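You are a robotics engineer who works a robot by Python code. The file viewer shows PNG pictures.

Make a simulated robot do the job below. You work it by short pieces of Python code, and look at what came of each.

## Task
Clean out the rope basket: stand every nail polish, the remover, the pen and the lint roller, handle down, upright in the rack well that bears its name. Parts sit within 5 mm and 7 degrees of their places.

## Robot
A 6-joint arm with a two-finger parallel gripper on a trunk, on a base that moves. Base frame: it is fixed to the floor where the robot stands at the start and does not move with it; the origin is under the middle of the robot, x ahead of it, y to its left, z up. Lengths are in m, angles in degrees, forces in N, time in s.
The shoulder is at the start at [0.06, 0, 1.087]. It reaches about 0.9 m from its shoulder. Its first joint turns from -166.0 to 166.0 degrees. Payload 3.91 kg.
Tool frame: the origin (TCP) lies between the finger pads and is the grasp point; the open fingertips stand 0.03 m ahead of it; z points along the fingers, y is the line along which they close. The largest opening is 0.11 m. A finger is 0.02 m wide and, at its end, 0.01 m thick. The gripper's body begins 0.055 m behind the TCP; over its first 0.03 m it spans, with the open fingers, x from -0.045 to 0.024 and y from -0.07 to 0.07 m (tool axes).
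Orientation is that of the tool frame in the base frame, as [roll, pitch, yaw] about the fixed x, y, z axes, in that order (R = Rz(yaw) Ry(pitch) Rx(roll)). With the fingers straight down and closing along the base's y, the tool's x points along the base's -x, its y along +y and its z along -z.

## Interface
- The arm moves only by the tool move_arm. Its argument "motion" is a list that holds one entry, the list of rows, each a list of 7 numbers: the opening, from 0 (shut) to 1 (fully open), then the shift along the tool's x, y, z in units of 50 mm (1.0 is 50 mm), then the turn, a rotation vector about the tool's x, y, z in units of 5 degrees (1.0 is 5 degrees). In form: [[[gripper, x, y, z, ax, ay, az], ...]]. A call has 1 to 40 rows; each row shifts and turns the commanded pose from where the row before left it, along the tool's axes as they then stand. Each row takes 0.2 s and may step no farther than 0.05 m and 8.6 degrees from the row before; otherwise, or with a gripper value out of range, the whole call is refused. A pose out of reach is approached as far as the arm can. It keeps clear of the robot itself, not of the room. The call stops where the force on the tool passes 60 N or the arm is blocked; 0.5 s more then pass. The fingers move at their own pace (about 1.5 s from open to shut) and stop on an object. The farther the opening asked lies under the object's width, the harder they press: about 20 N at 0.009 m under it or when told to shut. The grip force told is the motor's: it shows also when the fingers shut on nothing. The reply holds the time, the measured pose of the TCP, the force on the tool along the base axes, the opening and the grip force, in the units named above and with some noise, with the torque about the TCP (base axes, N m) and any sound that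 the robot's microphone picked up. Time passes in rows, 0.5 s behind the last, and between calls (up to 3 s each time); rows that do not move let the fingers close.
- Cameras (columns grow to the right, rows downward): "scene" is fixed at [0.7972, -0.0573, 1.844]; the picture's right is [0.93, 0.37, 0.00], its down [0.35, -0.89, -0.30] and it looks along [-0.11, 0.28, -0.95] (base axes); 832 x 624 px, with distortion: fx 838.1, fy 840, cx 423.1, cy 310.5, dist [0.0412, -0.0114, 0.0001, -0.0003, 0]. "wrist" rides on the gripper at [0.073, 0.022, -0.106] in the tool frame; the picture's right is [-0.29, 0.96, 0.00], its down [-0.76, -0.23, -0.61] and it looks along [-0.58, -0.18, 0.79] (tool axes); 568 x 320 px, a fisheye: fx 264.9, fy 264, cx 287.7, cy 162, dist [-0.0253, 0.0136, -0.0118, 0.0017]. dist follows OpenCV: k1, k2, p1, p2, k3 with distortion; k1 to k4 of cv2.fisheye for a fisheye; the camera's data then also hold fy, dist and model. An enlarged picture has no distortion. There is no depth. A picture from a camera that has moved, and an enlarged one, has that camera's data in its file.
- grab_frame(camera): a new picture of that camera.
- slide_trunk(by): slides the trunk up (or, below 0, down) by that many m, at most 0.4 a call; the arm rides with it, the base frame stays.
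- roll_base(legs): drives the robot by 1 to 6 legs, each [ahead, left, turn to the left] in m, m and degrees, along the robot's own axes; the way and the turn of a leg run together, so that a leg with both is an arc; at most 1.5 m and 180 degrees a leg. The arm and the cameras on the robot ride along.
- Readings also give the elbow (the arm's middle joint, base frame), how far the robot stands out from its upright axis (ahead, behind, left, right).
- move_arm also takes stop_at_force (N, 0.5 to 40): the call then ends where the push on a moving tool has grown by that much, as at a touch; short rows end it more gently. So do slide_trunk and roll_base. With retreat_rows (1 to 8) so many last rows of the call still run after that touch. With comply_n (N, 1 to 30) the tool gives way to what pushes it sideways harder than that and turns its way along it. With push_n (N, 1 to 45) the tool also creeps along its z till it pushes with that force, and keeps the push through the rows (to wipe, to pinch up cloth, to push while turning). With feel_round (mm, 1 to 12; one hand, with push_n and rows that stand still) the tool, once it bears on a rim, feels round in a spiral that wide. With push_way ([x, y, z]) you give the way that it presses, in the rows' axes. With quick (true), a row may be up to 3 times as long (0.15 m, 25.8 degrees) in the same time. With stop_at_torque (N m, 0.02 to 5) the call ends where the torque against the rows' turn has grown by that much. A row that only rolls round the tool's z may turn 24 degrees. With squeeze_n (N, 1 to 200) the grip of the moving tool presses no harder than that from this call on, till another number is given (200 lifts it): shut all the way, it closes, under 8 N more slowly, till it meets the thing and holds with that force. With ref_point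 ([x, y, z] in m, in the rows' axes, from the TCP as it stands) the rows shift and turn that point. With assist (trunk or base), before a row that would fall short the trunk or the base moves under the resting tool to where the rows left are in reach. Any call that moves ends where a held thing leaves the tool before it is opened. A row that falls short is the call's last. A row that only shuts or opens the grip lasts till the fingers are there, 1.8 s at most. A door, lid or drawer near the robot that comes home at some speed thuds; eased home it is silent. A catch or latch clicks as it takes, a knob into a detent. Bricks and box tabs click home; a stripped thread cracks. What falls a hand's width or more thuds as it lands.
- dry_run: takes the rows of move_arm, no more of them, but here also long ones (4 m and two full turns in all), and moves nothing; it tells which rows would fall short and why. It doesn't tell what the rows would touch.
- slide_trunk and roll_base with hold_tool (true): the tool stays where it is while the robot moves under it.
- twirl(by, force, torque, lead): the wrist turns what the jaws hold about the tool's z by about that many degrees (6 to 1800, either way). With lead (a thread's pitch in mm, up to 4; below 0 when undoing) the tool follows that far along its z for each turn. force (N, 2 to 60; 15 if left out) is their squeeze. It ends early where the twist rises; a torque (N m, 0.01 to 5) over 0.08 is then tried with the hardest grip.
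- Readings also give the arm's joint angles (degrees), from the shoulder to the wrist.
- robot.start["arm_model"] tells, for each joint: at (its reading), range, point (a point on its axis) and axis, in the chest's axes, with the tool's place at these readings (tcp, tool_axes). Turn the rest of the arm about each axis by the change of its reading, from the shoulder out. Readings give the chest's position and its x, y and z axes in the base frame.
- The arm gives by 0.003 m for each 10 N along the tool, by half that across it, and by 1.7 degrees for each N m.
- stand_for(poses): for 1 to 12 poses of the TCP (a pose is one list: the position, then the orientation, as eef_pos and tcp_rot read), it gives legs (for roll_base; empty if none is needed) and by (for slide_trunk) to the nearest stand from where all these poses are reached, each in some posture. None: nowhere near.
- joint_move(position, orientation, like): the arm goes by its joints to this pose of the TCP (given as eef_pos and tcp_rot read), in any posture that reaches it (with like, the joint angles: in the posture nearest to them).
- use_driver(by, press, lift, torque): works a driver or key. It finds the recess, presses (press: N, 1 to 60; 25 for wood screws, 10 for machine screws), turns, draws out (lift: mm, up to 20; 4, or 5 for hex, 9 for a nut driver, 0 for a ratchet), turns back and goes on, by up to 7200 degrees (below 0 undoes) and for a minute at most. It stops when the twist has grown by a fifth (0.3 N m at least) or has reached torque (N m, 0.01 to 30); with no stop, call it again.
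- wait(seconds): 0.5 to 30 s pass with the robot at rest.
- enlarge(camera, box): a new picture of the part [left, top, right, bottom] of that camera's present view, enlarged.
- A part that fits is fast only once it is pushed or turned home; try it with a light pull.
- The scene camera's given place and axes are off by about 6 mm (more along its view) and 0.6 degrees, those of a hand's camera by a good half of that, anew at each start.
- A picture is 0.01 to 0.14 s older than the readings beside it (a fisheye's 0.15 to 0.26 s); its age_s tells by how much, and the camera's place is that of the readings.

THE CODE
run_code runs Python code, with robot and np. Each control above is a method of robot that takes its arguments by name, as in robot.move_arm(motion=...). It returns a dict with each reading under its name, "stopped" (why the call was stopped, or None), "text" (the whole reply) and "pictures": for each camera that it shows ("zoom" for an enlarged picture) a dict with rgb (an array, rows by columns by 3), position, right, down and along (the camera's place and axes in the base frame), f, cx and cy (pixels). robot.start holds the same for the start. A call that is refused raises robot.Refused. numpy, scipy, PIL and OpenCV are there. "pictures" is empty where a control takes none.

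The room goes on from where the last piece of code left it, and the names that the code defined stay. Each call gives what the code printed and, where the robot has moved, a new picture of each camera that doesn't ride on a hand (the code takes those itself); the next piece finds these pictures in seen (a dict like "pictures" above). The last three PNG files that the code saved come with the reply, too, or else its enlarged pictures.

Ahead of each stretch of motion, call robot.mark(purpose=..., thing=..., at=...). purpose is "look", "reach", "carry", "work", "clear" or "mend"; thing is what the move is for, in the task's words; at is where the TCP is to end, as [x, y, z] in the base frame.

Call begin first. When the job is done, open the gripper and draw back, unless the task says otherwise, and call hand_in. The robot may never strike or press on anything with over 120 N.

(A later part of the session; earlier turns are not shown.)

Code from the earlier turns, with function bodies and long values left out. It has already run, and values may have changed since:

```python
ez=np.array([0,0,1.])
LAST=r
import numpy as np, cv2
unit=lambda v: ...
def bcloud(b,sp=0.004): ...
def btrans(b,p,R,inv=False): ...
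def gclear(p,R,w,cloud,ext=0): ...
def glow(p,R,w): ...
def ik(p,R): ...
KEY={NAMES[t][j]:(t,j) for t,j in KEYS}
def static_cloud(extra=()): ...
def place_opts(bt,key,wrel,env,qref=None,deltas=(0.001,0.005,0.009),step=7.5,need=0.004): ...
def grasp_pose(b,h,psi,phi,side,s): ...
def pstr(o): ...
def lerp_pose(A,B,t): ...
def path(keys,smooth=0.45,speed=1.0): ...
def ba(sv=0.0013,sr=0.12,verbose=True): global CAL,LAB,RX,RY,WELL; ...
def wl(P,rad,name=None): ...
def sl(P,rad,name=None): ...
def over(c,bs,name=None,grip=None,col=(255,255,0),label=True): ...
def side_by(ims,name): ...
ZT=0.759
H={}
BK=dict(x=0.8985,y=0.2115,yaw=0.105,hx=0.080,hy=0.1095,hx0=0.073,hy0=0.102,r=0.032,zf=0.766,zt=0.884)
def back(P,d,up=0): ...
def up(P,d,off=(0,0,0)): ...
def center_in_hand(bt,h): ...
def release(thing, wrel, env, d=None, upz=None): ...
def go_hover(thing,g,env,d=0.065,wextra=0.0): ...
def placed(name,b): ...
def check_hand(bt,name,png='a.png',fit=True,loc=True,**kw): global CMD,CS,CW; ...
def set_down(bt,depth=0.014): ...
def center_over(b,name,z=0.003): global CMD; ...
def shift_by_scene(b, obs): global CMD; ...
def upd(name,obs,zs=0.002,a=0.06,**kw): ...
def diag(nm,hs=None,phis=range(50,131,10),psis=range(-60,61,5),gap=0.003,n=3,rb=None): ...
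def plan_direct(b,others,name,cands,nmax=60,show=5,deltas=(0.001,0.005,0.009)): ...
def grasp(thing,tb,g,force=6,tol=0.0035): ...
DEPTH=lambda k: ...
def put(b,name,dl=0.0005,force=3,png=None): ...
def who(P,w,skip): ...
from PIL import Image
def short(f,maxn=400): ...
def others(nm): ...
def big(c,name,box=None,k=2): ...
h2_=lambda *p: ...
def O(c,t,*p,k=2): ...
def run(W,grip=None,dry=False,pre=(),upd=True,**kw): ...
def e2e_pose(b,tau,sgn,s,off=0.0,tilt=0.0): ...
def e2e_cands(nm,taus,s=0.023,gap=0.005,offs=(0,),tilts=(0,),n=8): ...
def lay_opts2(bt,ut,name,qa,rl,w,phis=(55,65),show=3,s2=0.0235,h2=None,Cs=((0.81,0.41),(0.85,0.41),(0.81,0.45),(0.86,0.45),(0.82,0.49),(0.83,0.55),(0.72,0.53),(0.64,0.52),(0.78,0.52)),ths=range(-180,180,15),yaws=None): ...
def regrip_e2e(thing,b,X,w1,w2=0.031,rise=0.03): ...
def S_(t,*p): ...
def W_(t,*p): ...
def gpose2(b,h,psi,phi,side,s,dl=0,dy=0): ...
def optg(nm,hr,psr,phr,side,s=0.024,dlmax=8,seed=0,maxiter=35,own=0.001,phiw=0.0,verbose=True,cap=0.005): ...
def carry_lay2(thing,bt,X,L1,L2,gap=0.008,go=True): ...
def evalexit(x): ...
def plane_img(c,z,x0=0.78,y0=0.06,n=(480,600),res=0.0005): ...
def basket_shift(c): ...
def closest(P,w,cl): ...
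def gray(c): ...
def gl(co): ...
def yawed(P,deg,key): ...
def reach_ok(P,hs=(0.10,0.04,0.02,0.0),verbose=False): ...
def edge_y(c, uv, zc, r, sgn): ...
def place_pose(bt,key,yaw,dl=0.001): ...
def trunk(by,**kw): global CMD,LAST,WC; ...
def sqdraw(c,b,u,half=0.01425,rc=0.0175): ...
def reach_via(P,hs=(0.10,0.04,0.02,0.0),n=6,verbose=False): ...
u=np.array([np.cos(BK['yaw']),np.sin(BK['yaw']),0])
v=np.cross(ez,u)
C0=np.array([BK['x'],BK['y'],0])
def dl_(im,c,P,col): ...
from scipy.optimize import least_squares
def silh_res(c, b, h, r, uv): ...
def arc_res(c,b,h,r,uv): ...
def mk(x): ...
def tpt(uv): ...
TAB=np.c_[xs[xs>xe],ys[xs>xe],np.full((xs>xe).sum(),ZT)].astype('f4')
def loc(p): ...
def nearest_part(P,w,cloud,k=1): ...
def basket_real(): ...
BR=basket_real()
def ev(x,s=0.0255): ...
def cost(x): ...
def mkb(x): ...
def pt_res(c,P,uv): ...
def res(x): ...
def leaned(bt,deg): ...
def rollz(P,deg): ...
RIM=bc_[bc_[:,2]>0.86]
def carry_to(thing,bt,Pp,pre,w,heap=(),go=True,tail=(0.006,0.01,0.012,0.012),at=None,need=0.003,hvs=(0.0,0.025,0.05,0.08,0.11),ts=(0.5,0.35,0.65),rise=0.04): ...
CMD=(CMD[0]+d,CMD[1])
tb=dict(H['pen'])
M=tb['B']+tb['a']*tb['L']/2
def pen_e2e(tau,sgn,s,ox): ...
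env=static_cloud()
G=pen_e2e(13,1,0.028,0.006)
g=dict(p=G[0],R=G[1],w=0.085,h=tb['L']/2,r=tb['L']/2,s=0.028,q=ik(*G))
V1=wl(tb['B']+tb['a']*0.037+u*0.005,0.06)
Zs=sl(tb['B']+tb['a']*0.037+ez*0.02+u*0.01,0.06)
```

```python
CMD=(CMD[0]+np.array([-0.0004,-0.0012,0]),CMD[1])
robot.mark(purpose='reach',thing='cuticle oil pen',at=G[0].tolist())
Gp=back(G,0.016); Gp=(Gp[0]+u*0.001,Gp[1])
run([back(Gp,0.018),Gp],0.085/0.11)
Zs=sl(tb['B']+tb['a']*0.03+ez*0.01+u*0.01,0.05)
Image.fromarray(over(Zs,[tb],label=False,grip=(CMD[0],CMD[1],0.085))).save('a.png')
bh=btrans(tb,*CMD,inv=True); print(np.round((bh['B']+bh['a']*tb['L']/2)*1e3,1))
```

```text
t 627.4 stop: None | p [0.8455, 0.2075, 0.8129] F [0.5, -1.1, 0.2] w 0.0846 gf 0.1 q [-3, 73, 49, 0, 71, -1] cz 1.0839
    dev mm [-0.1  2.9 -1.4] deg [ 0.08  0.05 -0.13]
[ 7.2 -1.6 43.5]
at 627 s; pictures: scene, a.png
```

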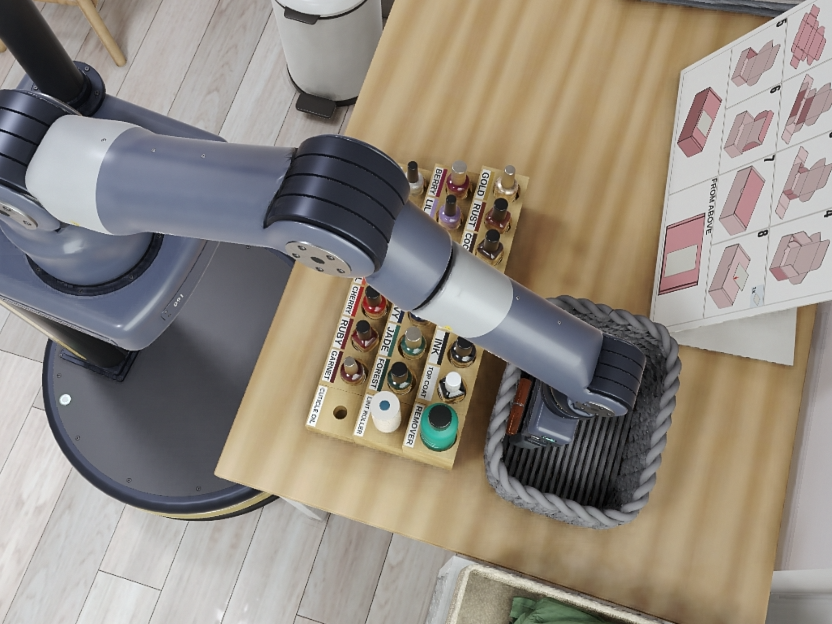

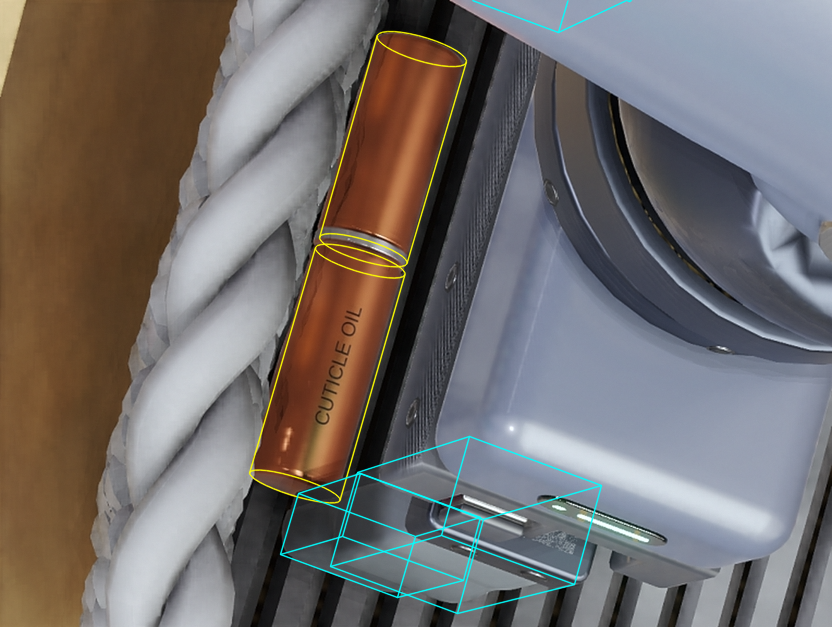

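```python
run([back(G,0.009),back(G,0.004),G],0.085/0.11,stop_at_force=3)
left=(G[0]-CMD[0])@CMD[1][:,2]; print('left',left)
bh=btrans(tb,*CMD,inv=True); print(np.round((bh['B']+bh['a']*tb['L']/2)*1e3,1))
if left<0.0035:
    run([CMD],0.0); print(LAST['width'])
Zs=sl(tb['B']+tb['a']*0.03+ez*0.01+u*0.01,0.05)
Image.fromarray(over(Zs,[tb],label=False,grip=(CMD[0],CMD[1],LAST['width']))).save('a.png')
```

```text
t 628.8 stop: stopped in row 3: the force on the tool changed by as much as was asked; the commanded pose now lies on the row's line, as far along as the tool got | p [0.8414, 0.2046, 0.8016] F [-0.4, 0.0, -0.6] w 0.0846 gf 0.1 q [-2, 74, 50, 0, 69, -1] cz 1.0838
    stopped in row 3: the force on the tool changed by as much as was asked; the commanded pose now lies on the row's line, as far along as the tool got
   !! dev mm [-0.2 -0.1  2.2] deg [ 0.07  0.06 -0.14]
left 0.002136483761514608
[ 5.3 -0.  30.1]
t 633.9 stop: None | p [0.8404, 0.2052, 0.8011] F [-1.0, 0.3, 1.5] w 0.0739 gf 20.1 q [-3, 74, 50, 0, 69, -1] cz 1.0839
    mean force: [-0.03, -0.23, 1.55]
    dev mm [-0.1  0.1 -0.5] deg [-0.18  0.11  0.03]
0.0739
at 635 s; pictures: scene, a.png
```

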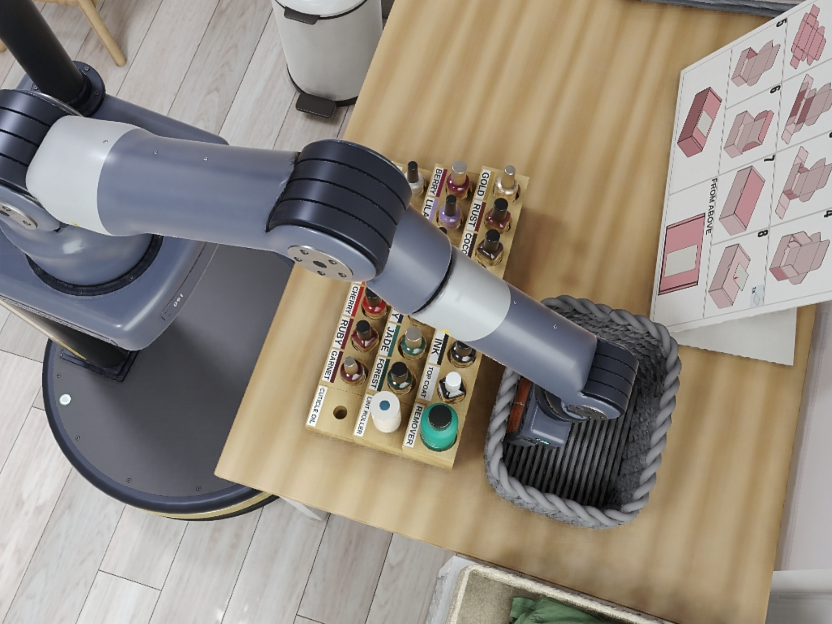

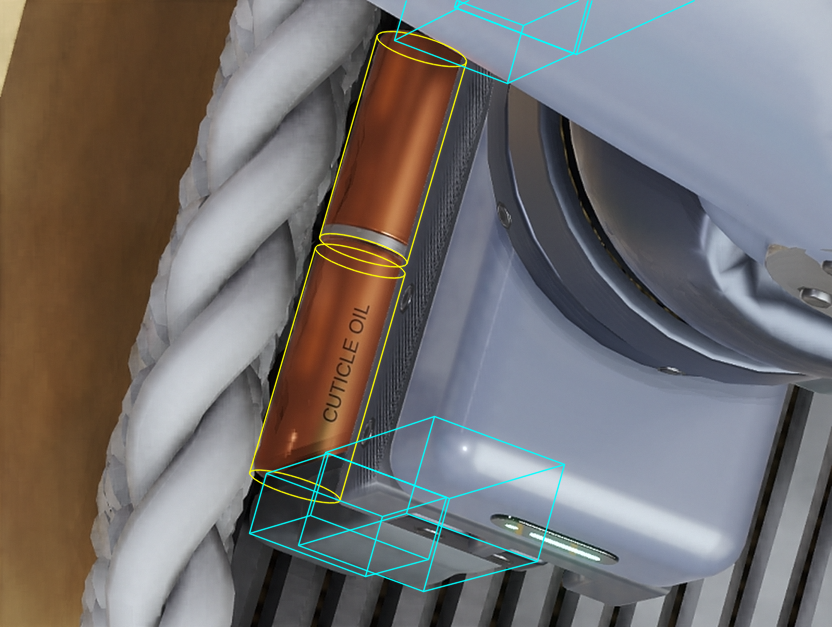

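```python
bt=btrans(tb,*CMD,inv=True); Mh=bt['B']+bt['a']*tb['L']/2; Mh[1]=0; bt['a']=np.array([0,np.sign(bt['a'][1]),0.]); bt['L']=0.0743; bt['B']=Mh-bt['a']*bt['L']/2
H.pop('pen')
zt=-ez; yt=v*np.sign(CMD[1][:,1]@v); Rv=np.c_[np.cross(yt,zt),yt,zt]
Ml=C0+u*(-0.006)+v*(-0.024)+ez*0.7723
P1=(Ml-Rv@Mh,Rv); print(np.round(ik(*P1)),np.round(np.array(gclear(*P1,0.085,BR))*1e3,1),gclear(*P1,0.085,RIM),nearest_part(P1,0.085,RIM))
L1=(CMD[0]+u*0.008+ez*0.008,CMD[1]); Pp=up(P1,0.008)
W=[L1]+[up(lerp_pose(L1,Pp,t),0.002*np.sin(np.pi*t)) for t in (0.25,0.55,0.82,1.0)]
print([np.round(np.array(gclear(*w_,0.075,np.vstack([BR,RIM])))*1e3,1).tolist() for w_ in W])
robot.mark(purpose='carry',thing='cuticle oil pen',at=P1[0].tolist())
run(W+[Pp])
V1=wl(Ml+ez*0.008,0.06); bw=btrans(bt,*CMD); Zs=sl(Ml+ez*0.01,0.06)
side_by([over(V1,[bw],label=False),np.array(Image.fromarray(over(Zs,[bw],label=False,grip=(CMD[0],CMD[1],0.074))).resize((754,568)))],'a.png')
```

```text
[-0. 75. 46.  0. 59. -5.] [15.  11.2] (0.015, 0.007209714502096176) (array([0.81 , 0.18 , 0.887], dtype=float32), array([ 89.3,   1.5, -84.8]), 7.2)
[[10.0, 15.0], [15.0, 15.0], [15.0, 15.0], [15.0, 15.0], [15.0, 15.0]]
t 636.6 stop: None | p [0.8992, 0.1871, 0.8098] F [0.0, 0.0, 0.1] w 0.0739 gf 20.2 q [-1, 74, 47, 0, 59, -5] cz 1.0839
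    dev mm [ 0.7  0.6 -0.9] deg [ 0.03 -0.01 -0.08]
at 638 s; pictures: scene, a.png
```

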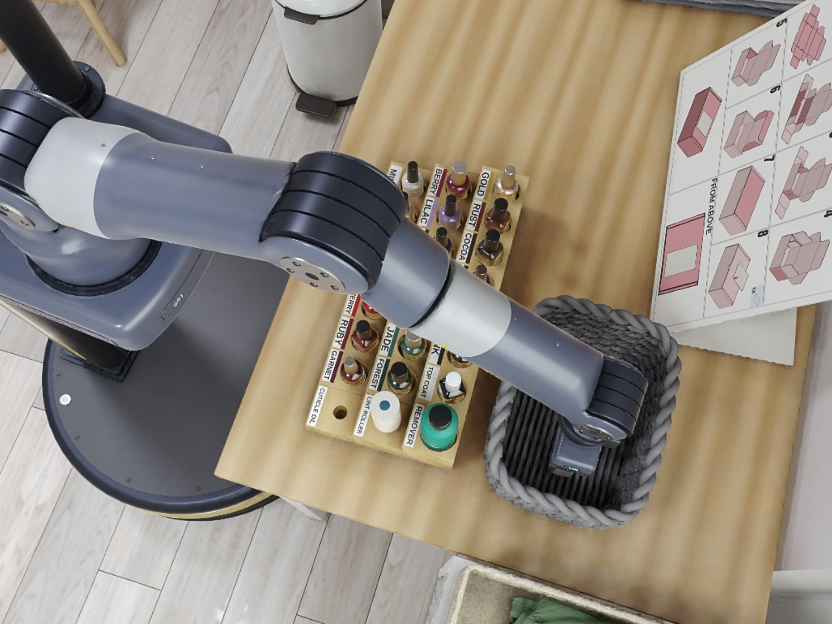

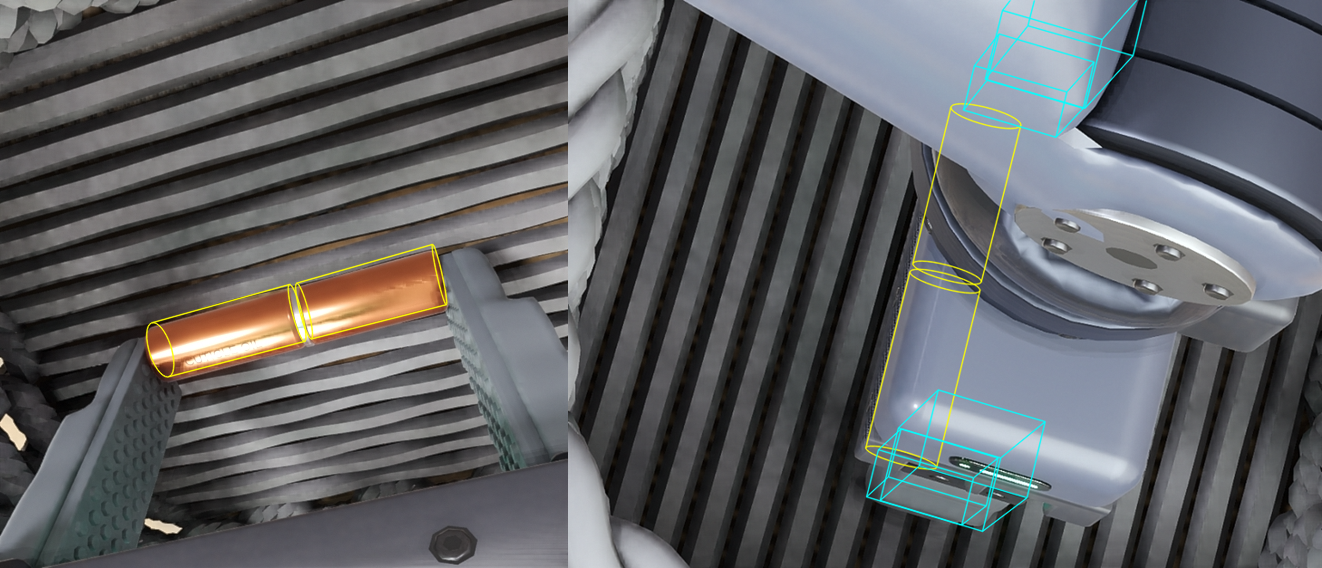

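```python
run([up(CMD,-0.004),up(CMD,-0.007),up(CMD,-0.009),up(CMD,-0.011)],stop_at_force=2)
b=btrans(bt,*CMD); print(b['B'],b['a'])
Mz=b['B']+b['a']*b['L']/2+u*0.0007; Mz[2]=max(min(Mz[2],0.7735),0.7715); a_=b['a'].copy(); a_[2]=0; b['a']=unit(a_); b['B']=Mz-b['a']*b['L']/2
P2=grasp_pose(b,0.060,0,88,-1,0.026); P2h=back(P2,0.026)
A=up(CMD,0.022); Pm=lerp_pose(A,P2h,0.5); Pm=up(Pm,0.005)
W,Q=path([CMD,A+('l',),Pm+('l',),P2h+('l',)],smooth=0.3)
bc2=bcloud(b).astype('f4')
for w_ in W: print(np.round(w_[0],3),round(gclear(w_[0],w_[1],0.083,bc2)[0]*1e3,1),round(gclear(w_[0],w_[1],0.026,bc2)[0]*1e3,1),np.round(np.array(gclear(w_[0],w_[1],0.083,np.vstack([BR,RIM])))*1e3,1))
print(np.round(ik(*P2)),gclear(*P2,0.026,np.vstack([BR,RIM])))
```

```text
t 641.1 stop: stopped in row 4: the force on the tool changed by as much as was asked; the commanded pose now lies on the row's line, as far along as the tool got | p [0.8988, 0.186, 0.8032] F [-0.3, 0.4, 0.5] w 0.0739 gf 20.4 q [0, 75, 46, 0, 59, -5] cz 1.0838
    stopped in row 4: the force on the tool changed by as much as was asked; the commanded pose now lies on the row's line, as far along as the tool got
   !! dev mm [ 0.1 -0.4  3.6] deg [-0.   -0.    0.09]
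[0.8976 0.1487 0.7725] [-0.0869  0.9962  0.0002]
[0.9   0.186 0.82 ] 10.6 9.8 [15. 15.]
[0.899 0.188 0.825] 15.0 15.0 [15. 15.]
[0.899 0.19  0.826] 15.0 15.0 [15. 15.]
[0.898 0.192 0.827] 15.0 15.0 [15. 15.]
[0.897 0.194 0.828] 15.0 15.0 [15. 15.]
[0.897 0.196 0.829] 15.0 15.0 [15. 15.]
[0.896 0.198 0.829] 15.0 15.0 [15. 15.]
[0.896 0.2   0.829] 15.0 15.0 [15. 15.]
[0.895 0.202 0.828] 15.0 15.0 [15.  14.3]
[0.895 0.204 0.827] 15.0 15.0 [15.  13.5]
[0.894 0.206 0.826] 15.0 15.0 [15.  13.9]
[0.894 0.208 0.825] 15.0 15.0 [15. 15.]
[0.893 0.21  0.825] 15.0 15.0 [15. 15.]
[0.893 0.21  0.824] 15.0 15.0 [15. 15.]
[-3. 75. 48. -2. 57. 89.] (0.015, 0.006409983150660992)
at 642 s; pictures: scene
```

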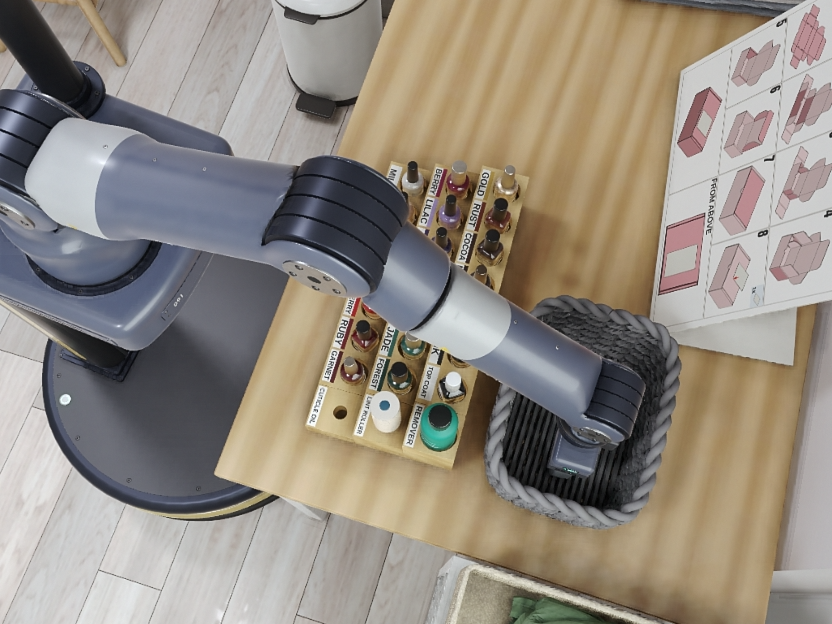

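```python
P2=grasp_pose(b,0.060,0,90,-1,0.026); P2h=back(P2,0.026)
Pm=up(lerp_pose(A,P2h,0.5),0.004)
W,Q=path([CMD,A+('l',),Pm+('l',),P2h+('l',)],smooth=0.3)
robot.mark(purpose='reach',thing='cuticle oil pen (by its cap)',at=P2[0].tolist())
w1,w2=0.083,0.028
run(W+[W[-1]],[w1/0.11]*3+[w2/0.11]*(len(W)+1-3),pre=(w1/0.11,)*2)
CS=sl(b['B']+b['a']*0.037,0.05); CW=wl(b['B']+b['a']*0.045,0.045)
side_by([over(CS,[b],label=False),over(CW,[b],label=False)],'a.png')
```

```text
t 645.9 stop: None | p [0.8917, 0.2071, 0.8253] F [-0.2, 0.1, -1.1] w 0.0281 gf 0.0 q [-2, 72, 49, 0, 59, 87] cz 1.0839
    dev mm [-0.9 -2.   0.1] deg [-0.06  0.06  0.08]
at 646 s; pictures: scene, a.png
```

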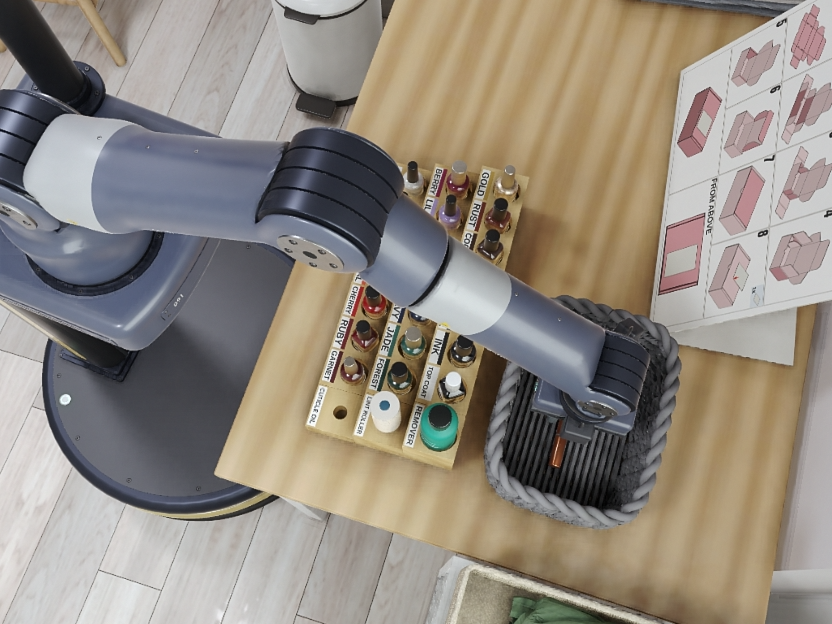

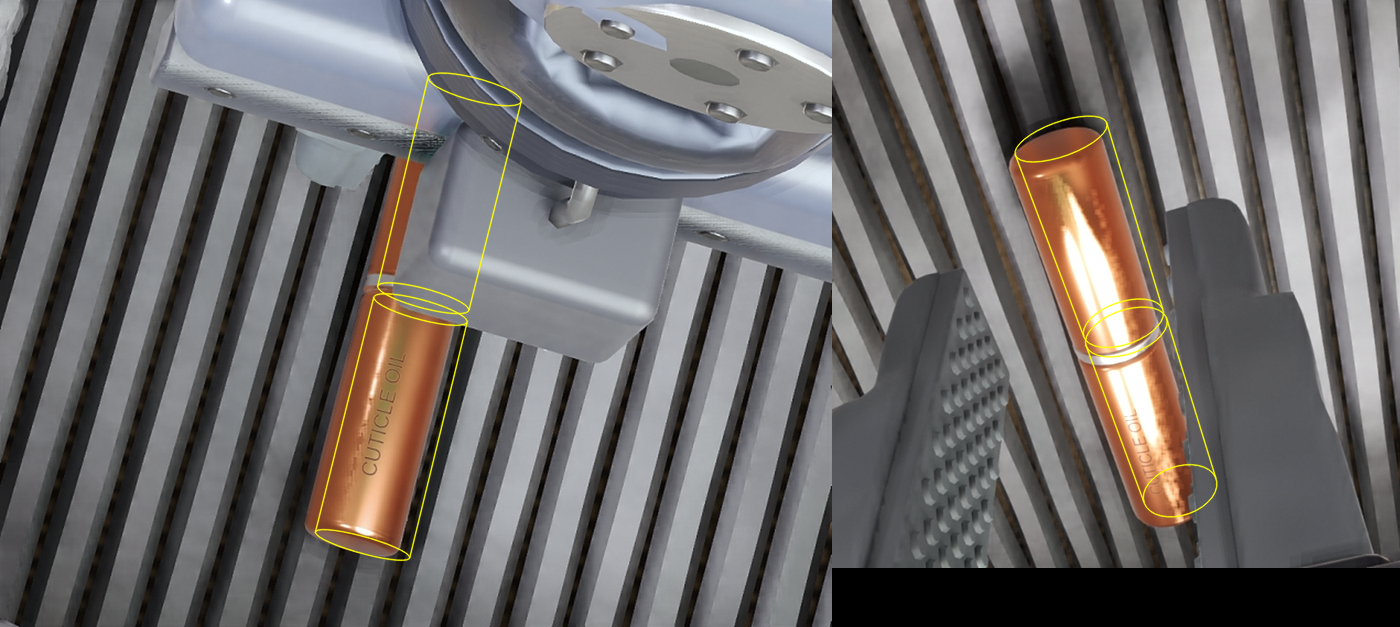

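```python
b=dict(b); b['B']=b['B']-u*0.0016-v*0.0008
P2=grasp_pose(b,0.060,0,90,-1,0.0258)
run([back(P2,0.016),back(P2,0.008),P2],0.028/0.11,stop_at_force=3)
left=(P2[0]-CMD[0])@CMD[1][:,2]; print('left',left)
if left<0.002:
    run([CMD],0.0); print(LAST['width'])
bt=center_in_hand(btrans(b,*CMD,inv=True),0.060); print(bt['B'],bt['a'])
bw=btrans(bt,*CMD)
CS=sl(b['B']+b['a']*0.037,0.05); CW=wl(b['B']+b['a']*0.045,0.045)
side_by([over(CS,[bw],label=False),over(CW,[bw],label=False)],'a.png')
os_=place_opts(bt,KEY['PEN'],0.022,static_cloud(),qref=ik(*CMD),deltas=(0.001,))
for o in os_[:6]: print(pstr(o),np.round(gclear(o['p'],o['R'],0.022,TAB)[1]*1e3,1),np.round((np.array(glow(o['p'],o['R'],0.022))-ZT)*1e3,1))
```

```text
t 647.3 stop: None | p [0.8911, 0.2102, 0.8001] F [-0.1, -0.1, 0.9] w 0.0281 gf 0.1 q [-3, 74, 49, 0, 57, 87] cz 1.0839
    dev mm [0.2 1.5 1.2] deg [-0.01  0.    0.22]
left 0.0005298847295320194
t 648.1 stop: None | p [0.8901, 0.209, 0.7994] F [-0.9, -0.2, 2.7] w 0.0139 gf 19.9 q [-3, 74, 49, 0, 56, 87] cz 1.0839
    mean force: [-1.04, 0.0, 2.35]
    dev mm [-1.5 -0.3  0.1] deg [ 0.11 -0.24  0.07]
0.0139
[-0.0606  0.      0.0263] [1.     0.     0.0005]
yaw82 dl1 df6.0 db15.0 wd0.43 q[44, 83, 79, 54, 101, 15] sc11.0 15.0 [62.7 27.1]
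yaw75 dl1 df6.6 db15.0 wd0.41 q[47, 82, 84, 59, 97, 12] sc11.0 15.0 [62.7 27.1]
yaw68 dl1 df6.5 db15.0 wd0.38 q[49, 82, 88, 64, 94, 9] sc10.9 15.0 [62.7 27.1]
yaw60 dl1 df7.8 db15.0 wd0.36 q[51, 82, 93, 69, 92, 5] sc10.9 15.0 [62.7 27.1]
yaw53 dl1 df9.4 db15.0 wd0.33 q[52, 82, 98, 75, 90, 0] sc10.8 15.0 [62.7 27.1]
yaw45 dl1 df10.4 db15.0 wd0.30 q[53, 83, 103, 81, 89, -5] sc10.7 15.0 [62.7 27.1]
at 648 s; pictures: scene, a.png
```

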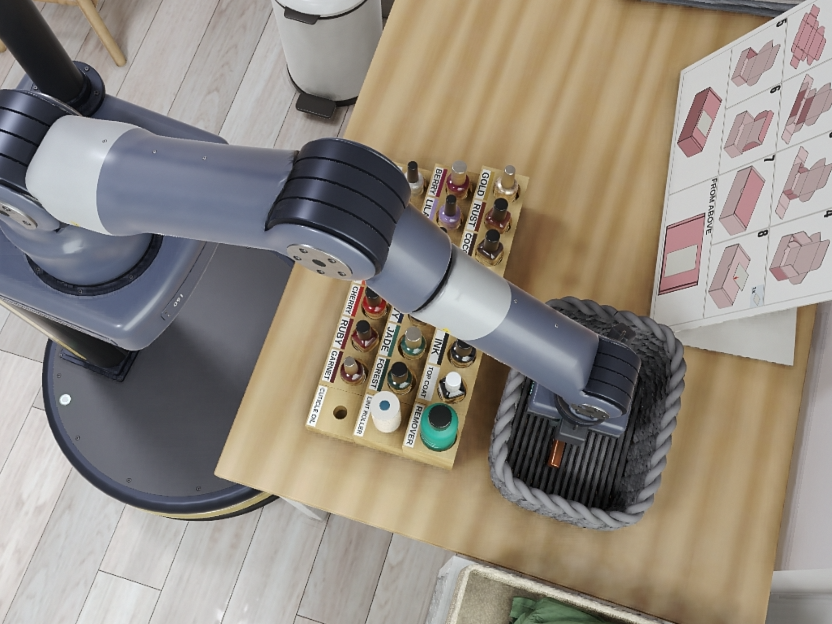

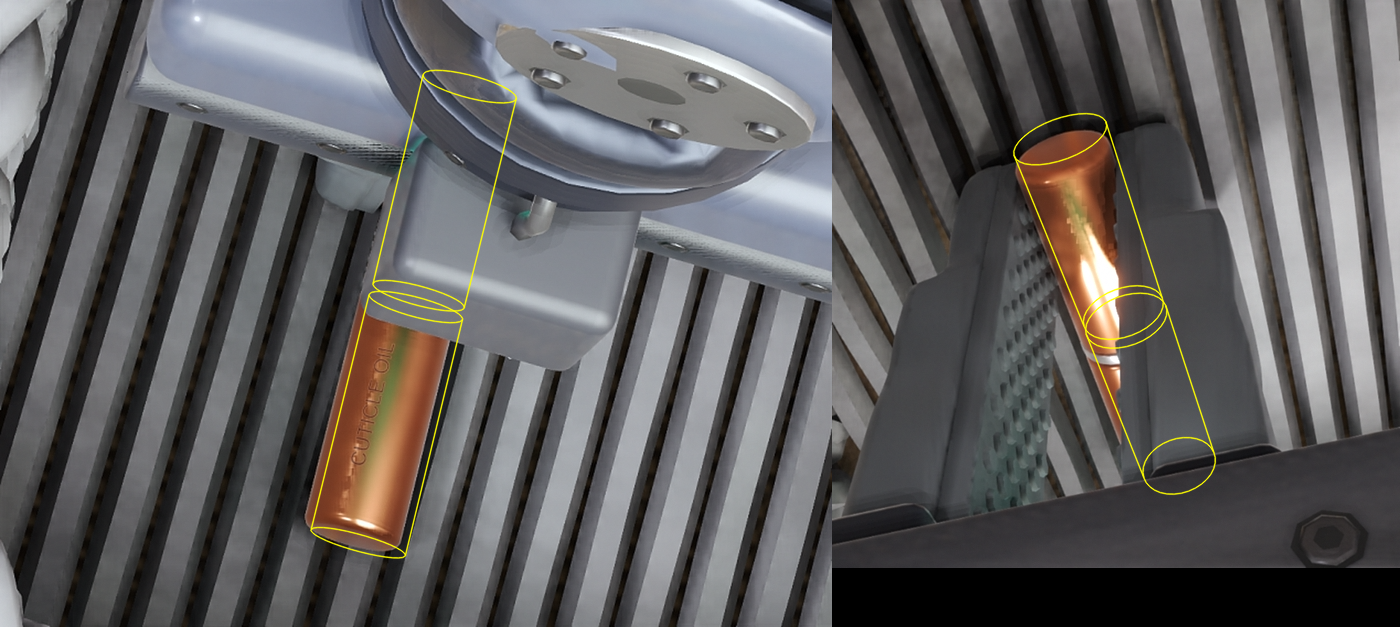

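```python
BK_old=dict(BK)
try:
    print(basket_shift(sl((.8995,.2115,.885),0.16)))
except Exception as e: print('err',e)
print(BK)
if BK['x']==BK_old['x']: BK['x']+=0.0065; BK['y']+=0.001
bt['B']=bt['B']+np.array([-0.001,0,-0.002])
P=place_pose(bt,KEY['PEN'],60,0.001)
print(DEPTH(KEY['PEN']),reach_via(P))
Pp=up(P,DEPTH(KEY['PEN'])-0.001+0.009+0.012)
r=carry_to('cuticle oil pen',bt,Pp,[up(CMD,0.05),up(CMD,0.15)],0.015,at=P[0],go=False)
```

```text
(0.7389289210360076, array([ 0.0043, -0.0003]), np.float32(-0.020764254))
{'x': 0.8978999999999999, 'y': 0.2103, 'yaw': 0.086, 'hx': 0.081, 'hy': 0.1095, 'hx0': 0.078, 'hy0': 0.106, 'r': 0.032, 'zf': 0.765, 'zt': 0.887}
0.0226 True
rows 20 0.11 j 0.5 clear finger 15.0@0.00 body 9.7@0.00 held 10.6@0.36 arm 58.7@1.00 badq 0
at 648 s; pictures: scene, 1338_zoom.png
```

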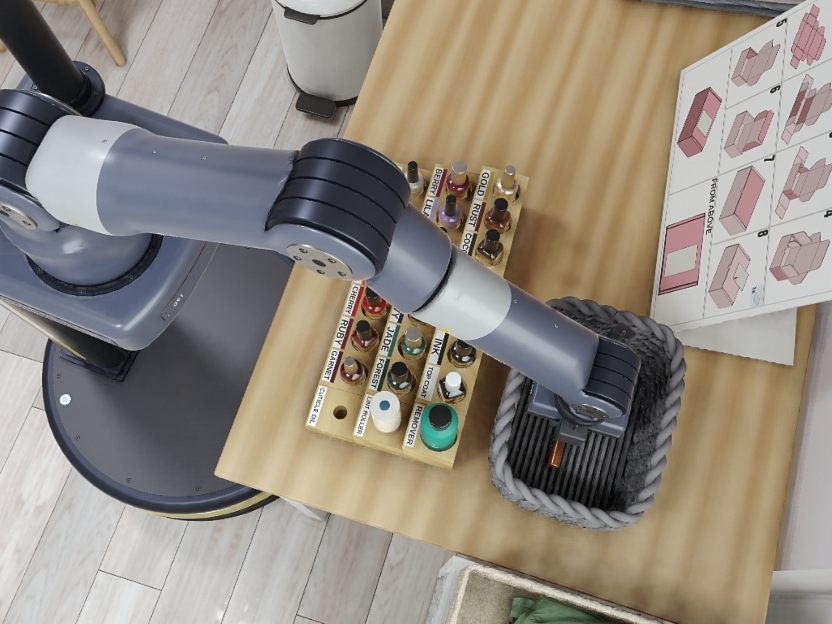

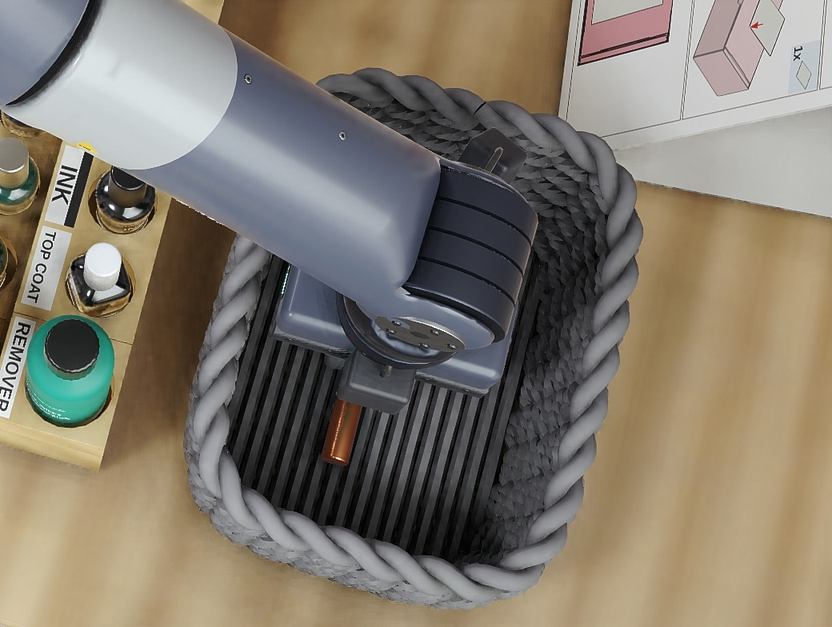

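```python
r=carry_to('cuticle oil pen',bt,Pp,[up(CMD,0.05),up(CMD,0.16)],0.015,at=P[0],need=0.006,hvs=(0.05,0.08,0.11))
print(r)
if r: b=check_hand(bt,'PEN',fit=False)
```

```text
rows 21 0.11 j 0.5 clear finger 15.0@0.00 body 9.7@0.00 held 13.2@0.73 arm 58.7@1.00 badq 0
dry 21 every row is in reach
t 653.9 stop: None | p [0.6085, 0.0901, 0.8628] F [0.6, -0.2, -0.3] w 0.0136 gf 20.1 q [50, 76, 98, 70, 92, 6] cz 1.0833
    dev mm [-1.4  0.4 -1.6] deg [ 0.03 -0.14 -0.07]
True
labels 7 cost 0.4 hand-cmd [-0.5 -1.  -0.2] hand-meas [-0.4 -1.  -0. ] sd [0.4 0.6 0.5]
foot off well [-1.7 -0.6  7.4] lean 0.1
at 654 s; pictures: scene, a.png
```

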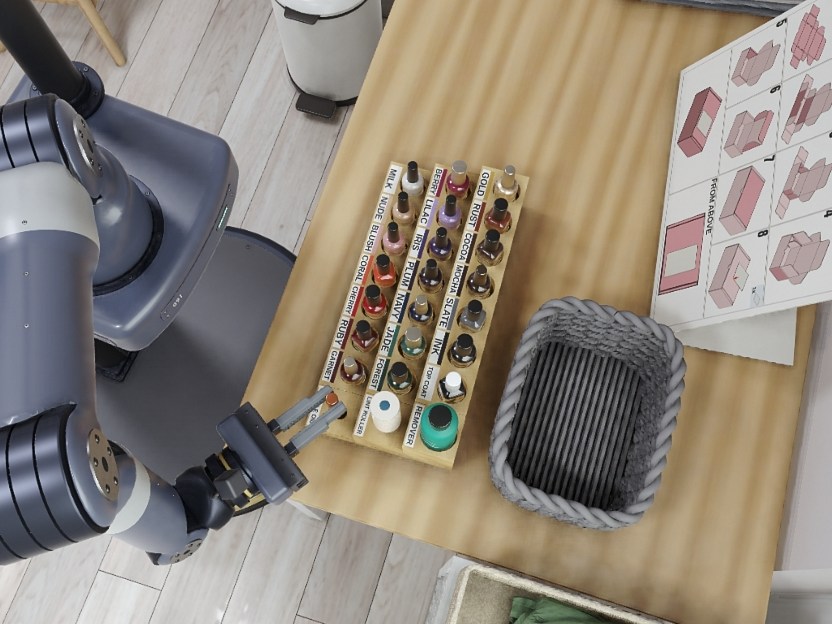

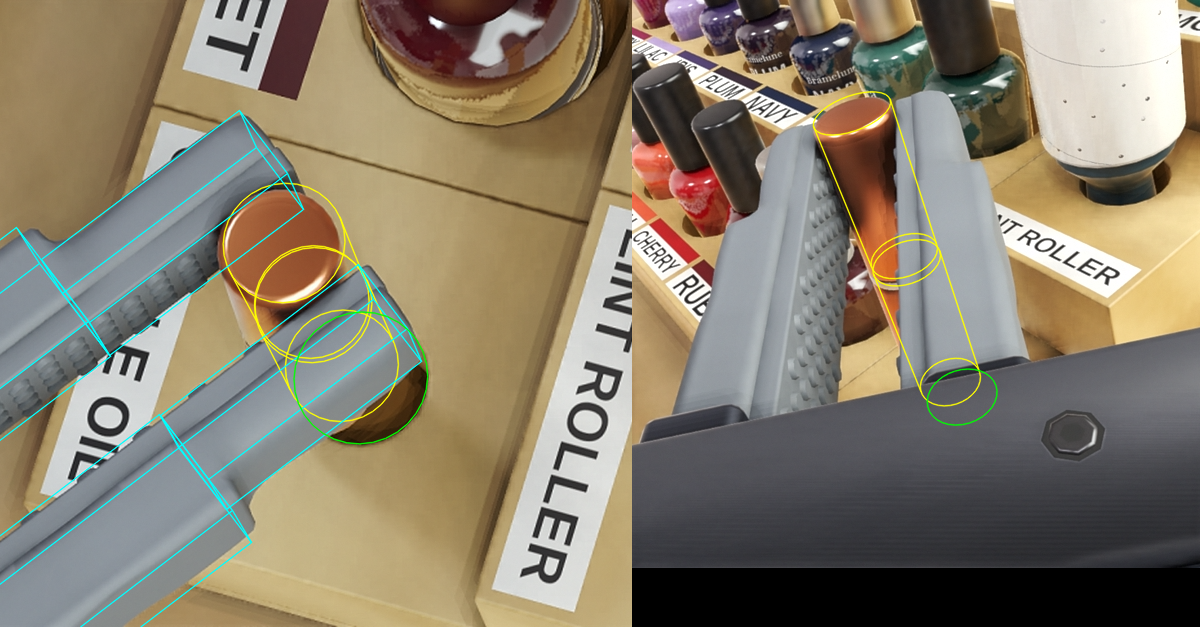

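```python
T=b['B']+b['a']*b['L']
C=sl(T-ez*0.03,0.02); Image.fromarray(C['rgb']).save('a.png'); Image.fromarray(over(C,[b],label=False)).save('b.png')
Cw=wl(T-ez*0.028,0.03); Image.fromarray(over(Cw,[b],label=False)).resize((1136,1136)).save('c.png')
print(C['rgb'].shape)
```

```text
(627, 832, 3)
at 654 s; pictures: a.png, b.png, c.png
```

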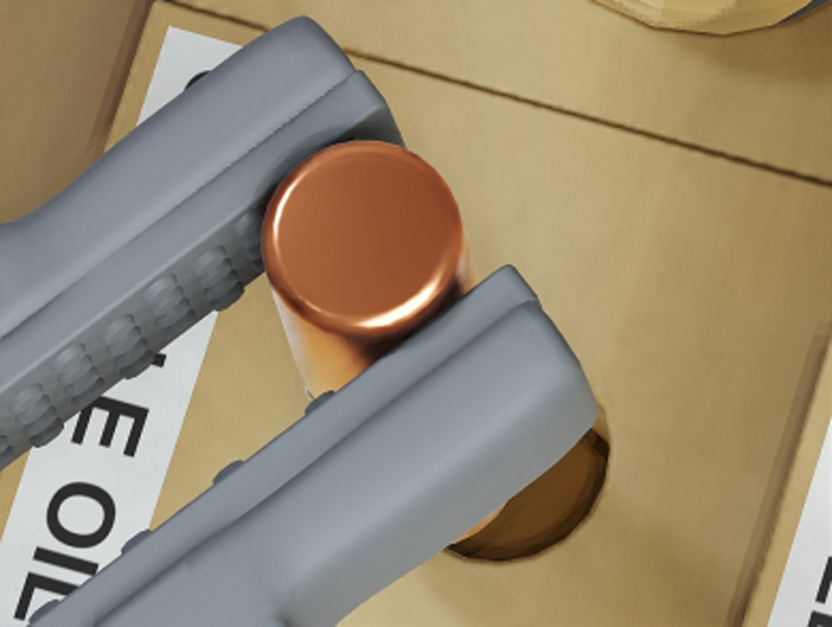

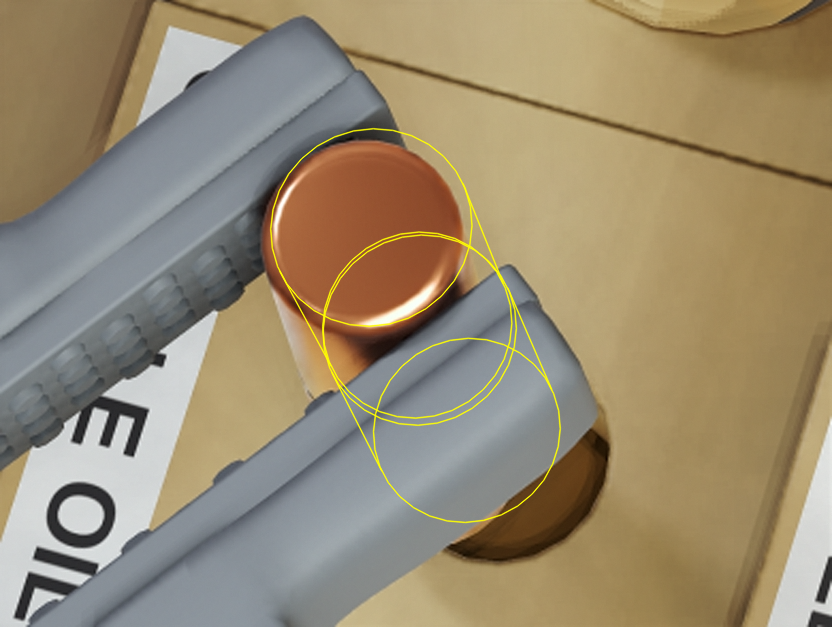

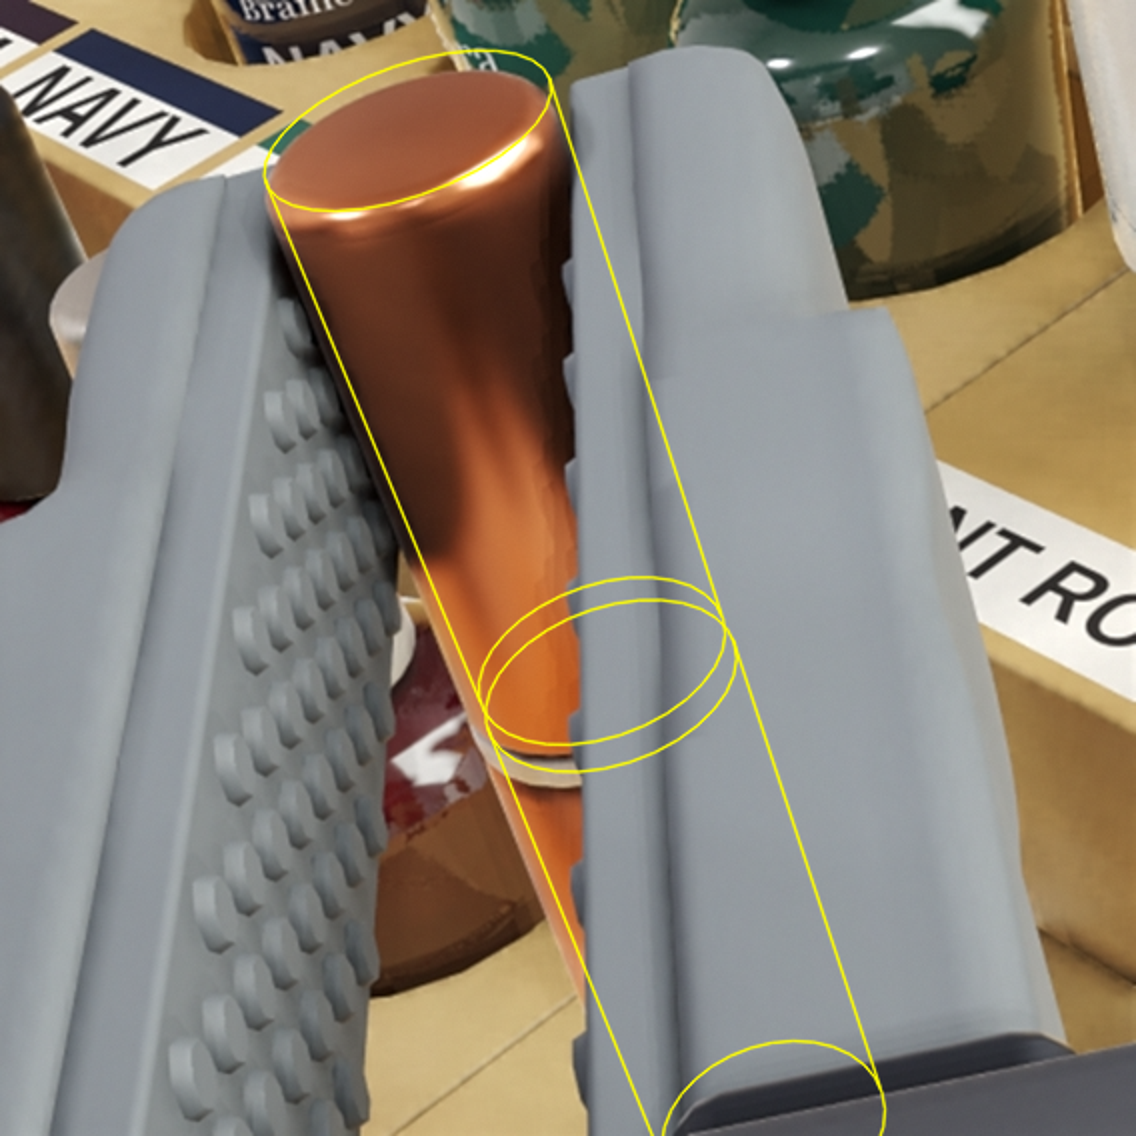

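```python
bt=btrans(b,*CMD,inv=True)
def mkp(x):
    a=unit(np.array([np.cos(x[2]),x[3],np.sin(x[2])])); M=np.array([x[0],0,x[1]])
    return btrans(dict(bt,a=a,B=M-a*0.060),*CMD)
def res(x):
    b_=mkp(x); off=np.array([x[4],x[5],0]); bs=dict(b_,B=b_['B']+off); L=b_['L']
    r=[silh_res(C,bs,0,0.0073,p) for p in((272,285),(290,340),(312,400))]+[silh_res(C,bs,0,0.0073,(470,272))]
    r+=[arc_res(C,bs,0.0008,0.0071,p) for p in((455,540),(480,528),(503,507))]
    r+=[arc_res(C,bs,L-0.0008,0.0072,p) for p in((263,235),(360,141),(463,230),(365,339))]
    r+=[silh_res(Cw,b_,0,0.0073,np.array(p)/2) for p in((272,215),(410,560),(485,755),(580,995),(562,130))]
    r+=[0.5*arc_res(Cw,b_,L-0.0006,0.007,np.array(p)/2) for p in((380,92),(480,71),(345,222))]
    r+=[x[3]/0.01*3e-4,x[4]*0.4,x[5]*0.4]
    return np.array(r)*1e3
s_=least_squares(res,[-0.001,0.024,0.02,0,0,0],x_scale=[0.001,0.001,0.02,0.01,0.001,0.001]); print(np.round(s_.x,4),np.degrees(s_.x[2]),np.round(s_.fun,2))
b=mkp(s_.x); off=np.array([s_.x[4],s_.x[5],0]); bs=dict(b,B=b['B']+off)
print('foot off',np.round((bs['B']-WELL[KEY['PEN']])*1e3,1),'lean',np.degrees(np.arccos(b['a'][2])))
Image.fromarray(over(C,[bs],label=False)).save('a.png')
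im=np.ascontiguousarray(C['rgb'].copy()); dl_(im,C,[WELL[KEY['PEN']]+0.0088*np.array([np.cos(t),np.sin(t),0]) for t in np.linspace(0,2*np.pi,60)],(0,255,0)); Image.fromarray(im).save('b.png')
```

```text
[-0.0012  0.0225  0.0344  0.0015  0.0004  0.0001] 1.9690160253863451 [-0.05  0.03 -0.04 -0.29 -0.01 -0.    0.07  0.07  0.32  0.3   0.27  0.08 -0.02  0.06  0.04  0.13  0.1   0.07  0.2   0.04  0.14  0.03]
foot off [-3.4 -3.8  7.8] lean 1.8464654721918712
at 654 s; pictures: a.png, b.png
```

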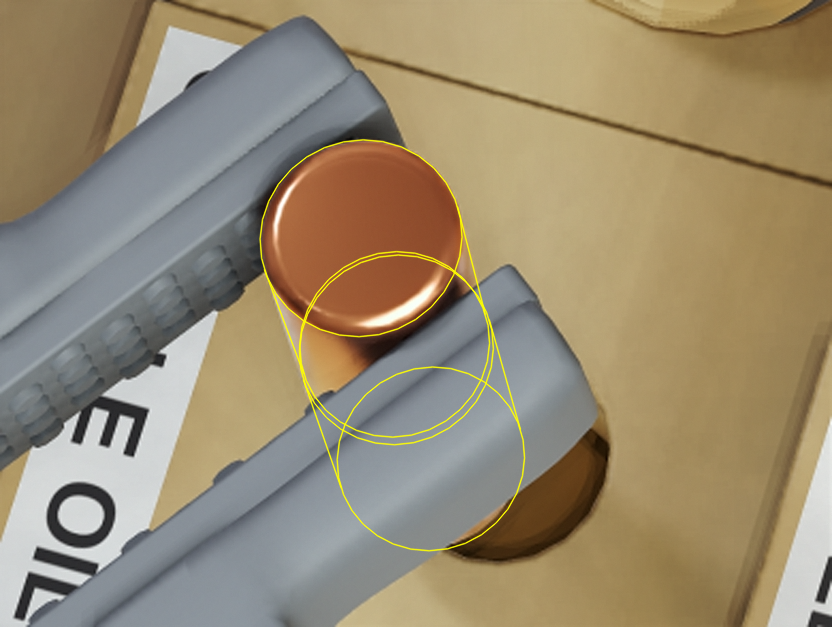

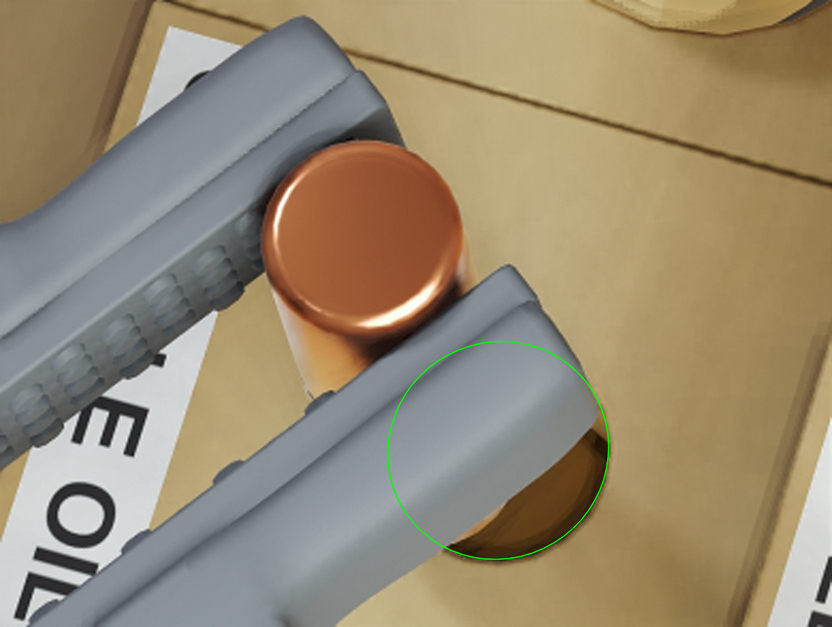

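```python
CMD=(CMD[0]+off,CMD[1]); b=bs; bt=btrans(b,*CMD,inv=True)
b=center_over(b,'PEN',z=0.003)
T=b['B']+b['a']*b['L']
C=sl(T-ez*0.03,0.02)
im=np.ascontiguousarray(over(C,[b],label=False)); dl_(im,C,[WELL[KEY['PEN']]+0.0088*np.array([np.cos(t),np.sin(t),0]) for t in np.linspace(0,2*np.pi,60)],(0,255,0))
Image.fromarray(C['rgb']).save('a.png'); Image.fromarray(im).save('b.png')
```

```text
t 654.8 stop: None | p [0.6114, 0.0912, 0.8577] F [0.7, 0.8, 0.7] w 0.0136 gf 20.2 q [50, 78, 96, 70, 94, 5] cz 1.0833
    dev mm [1.1 1.2 1. ] deg [-0.12 -0.    0.13]
labels 9 cost 0.2 hand-cmd [-0.   0.9  1.2] hand-meas [-1.1 -0.3  0.2] sd [0.3 0.5 0.4]
foot off well [-0.1  0.9  4.1] lean 0.1
at 655 s; pictures: scene, a.png, b.png
```

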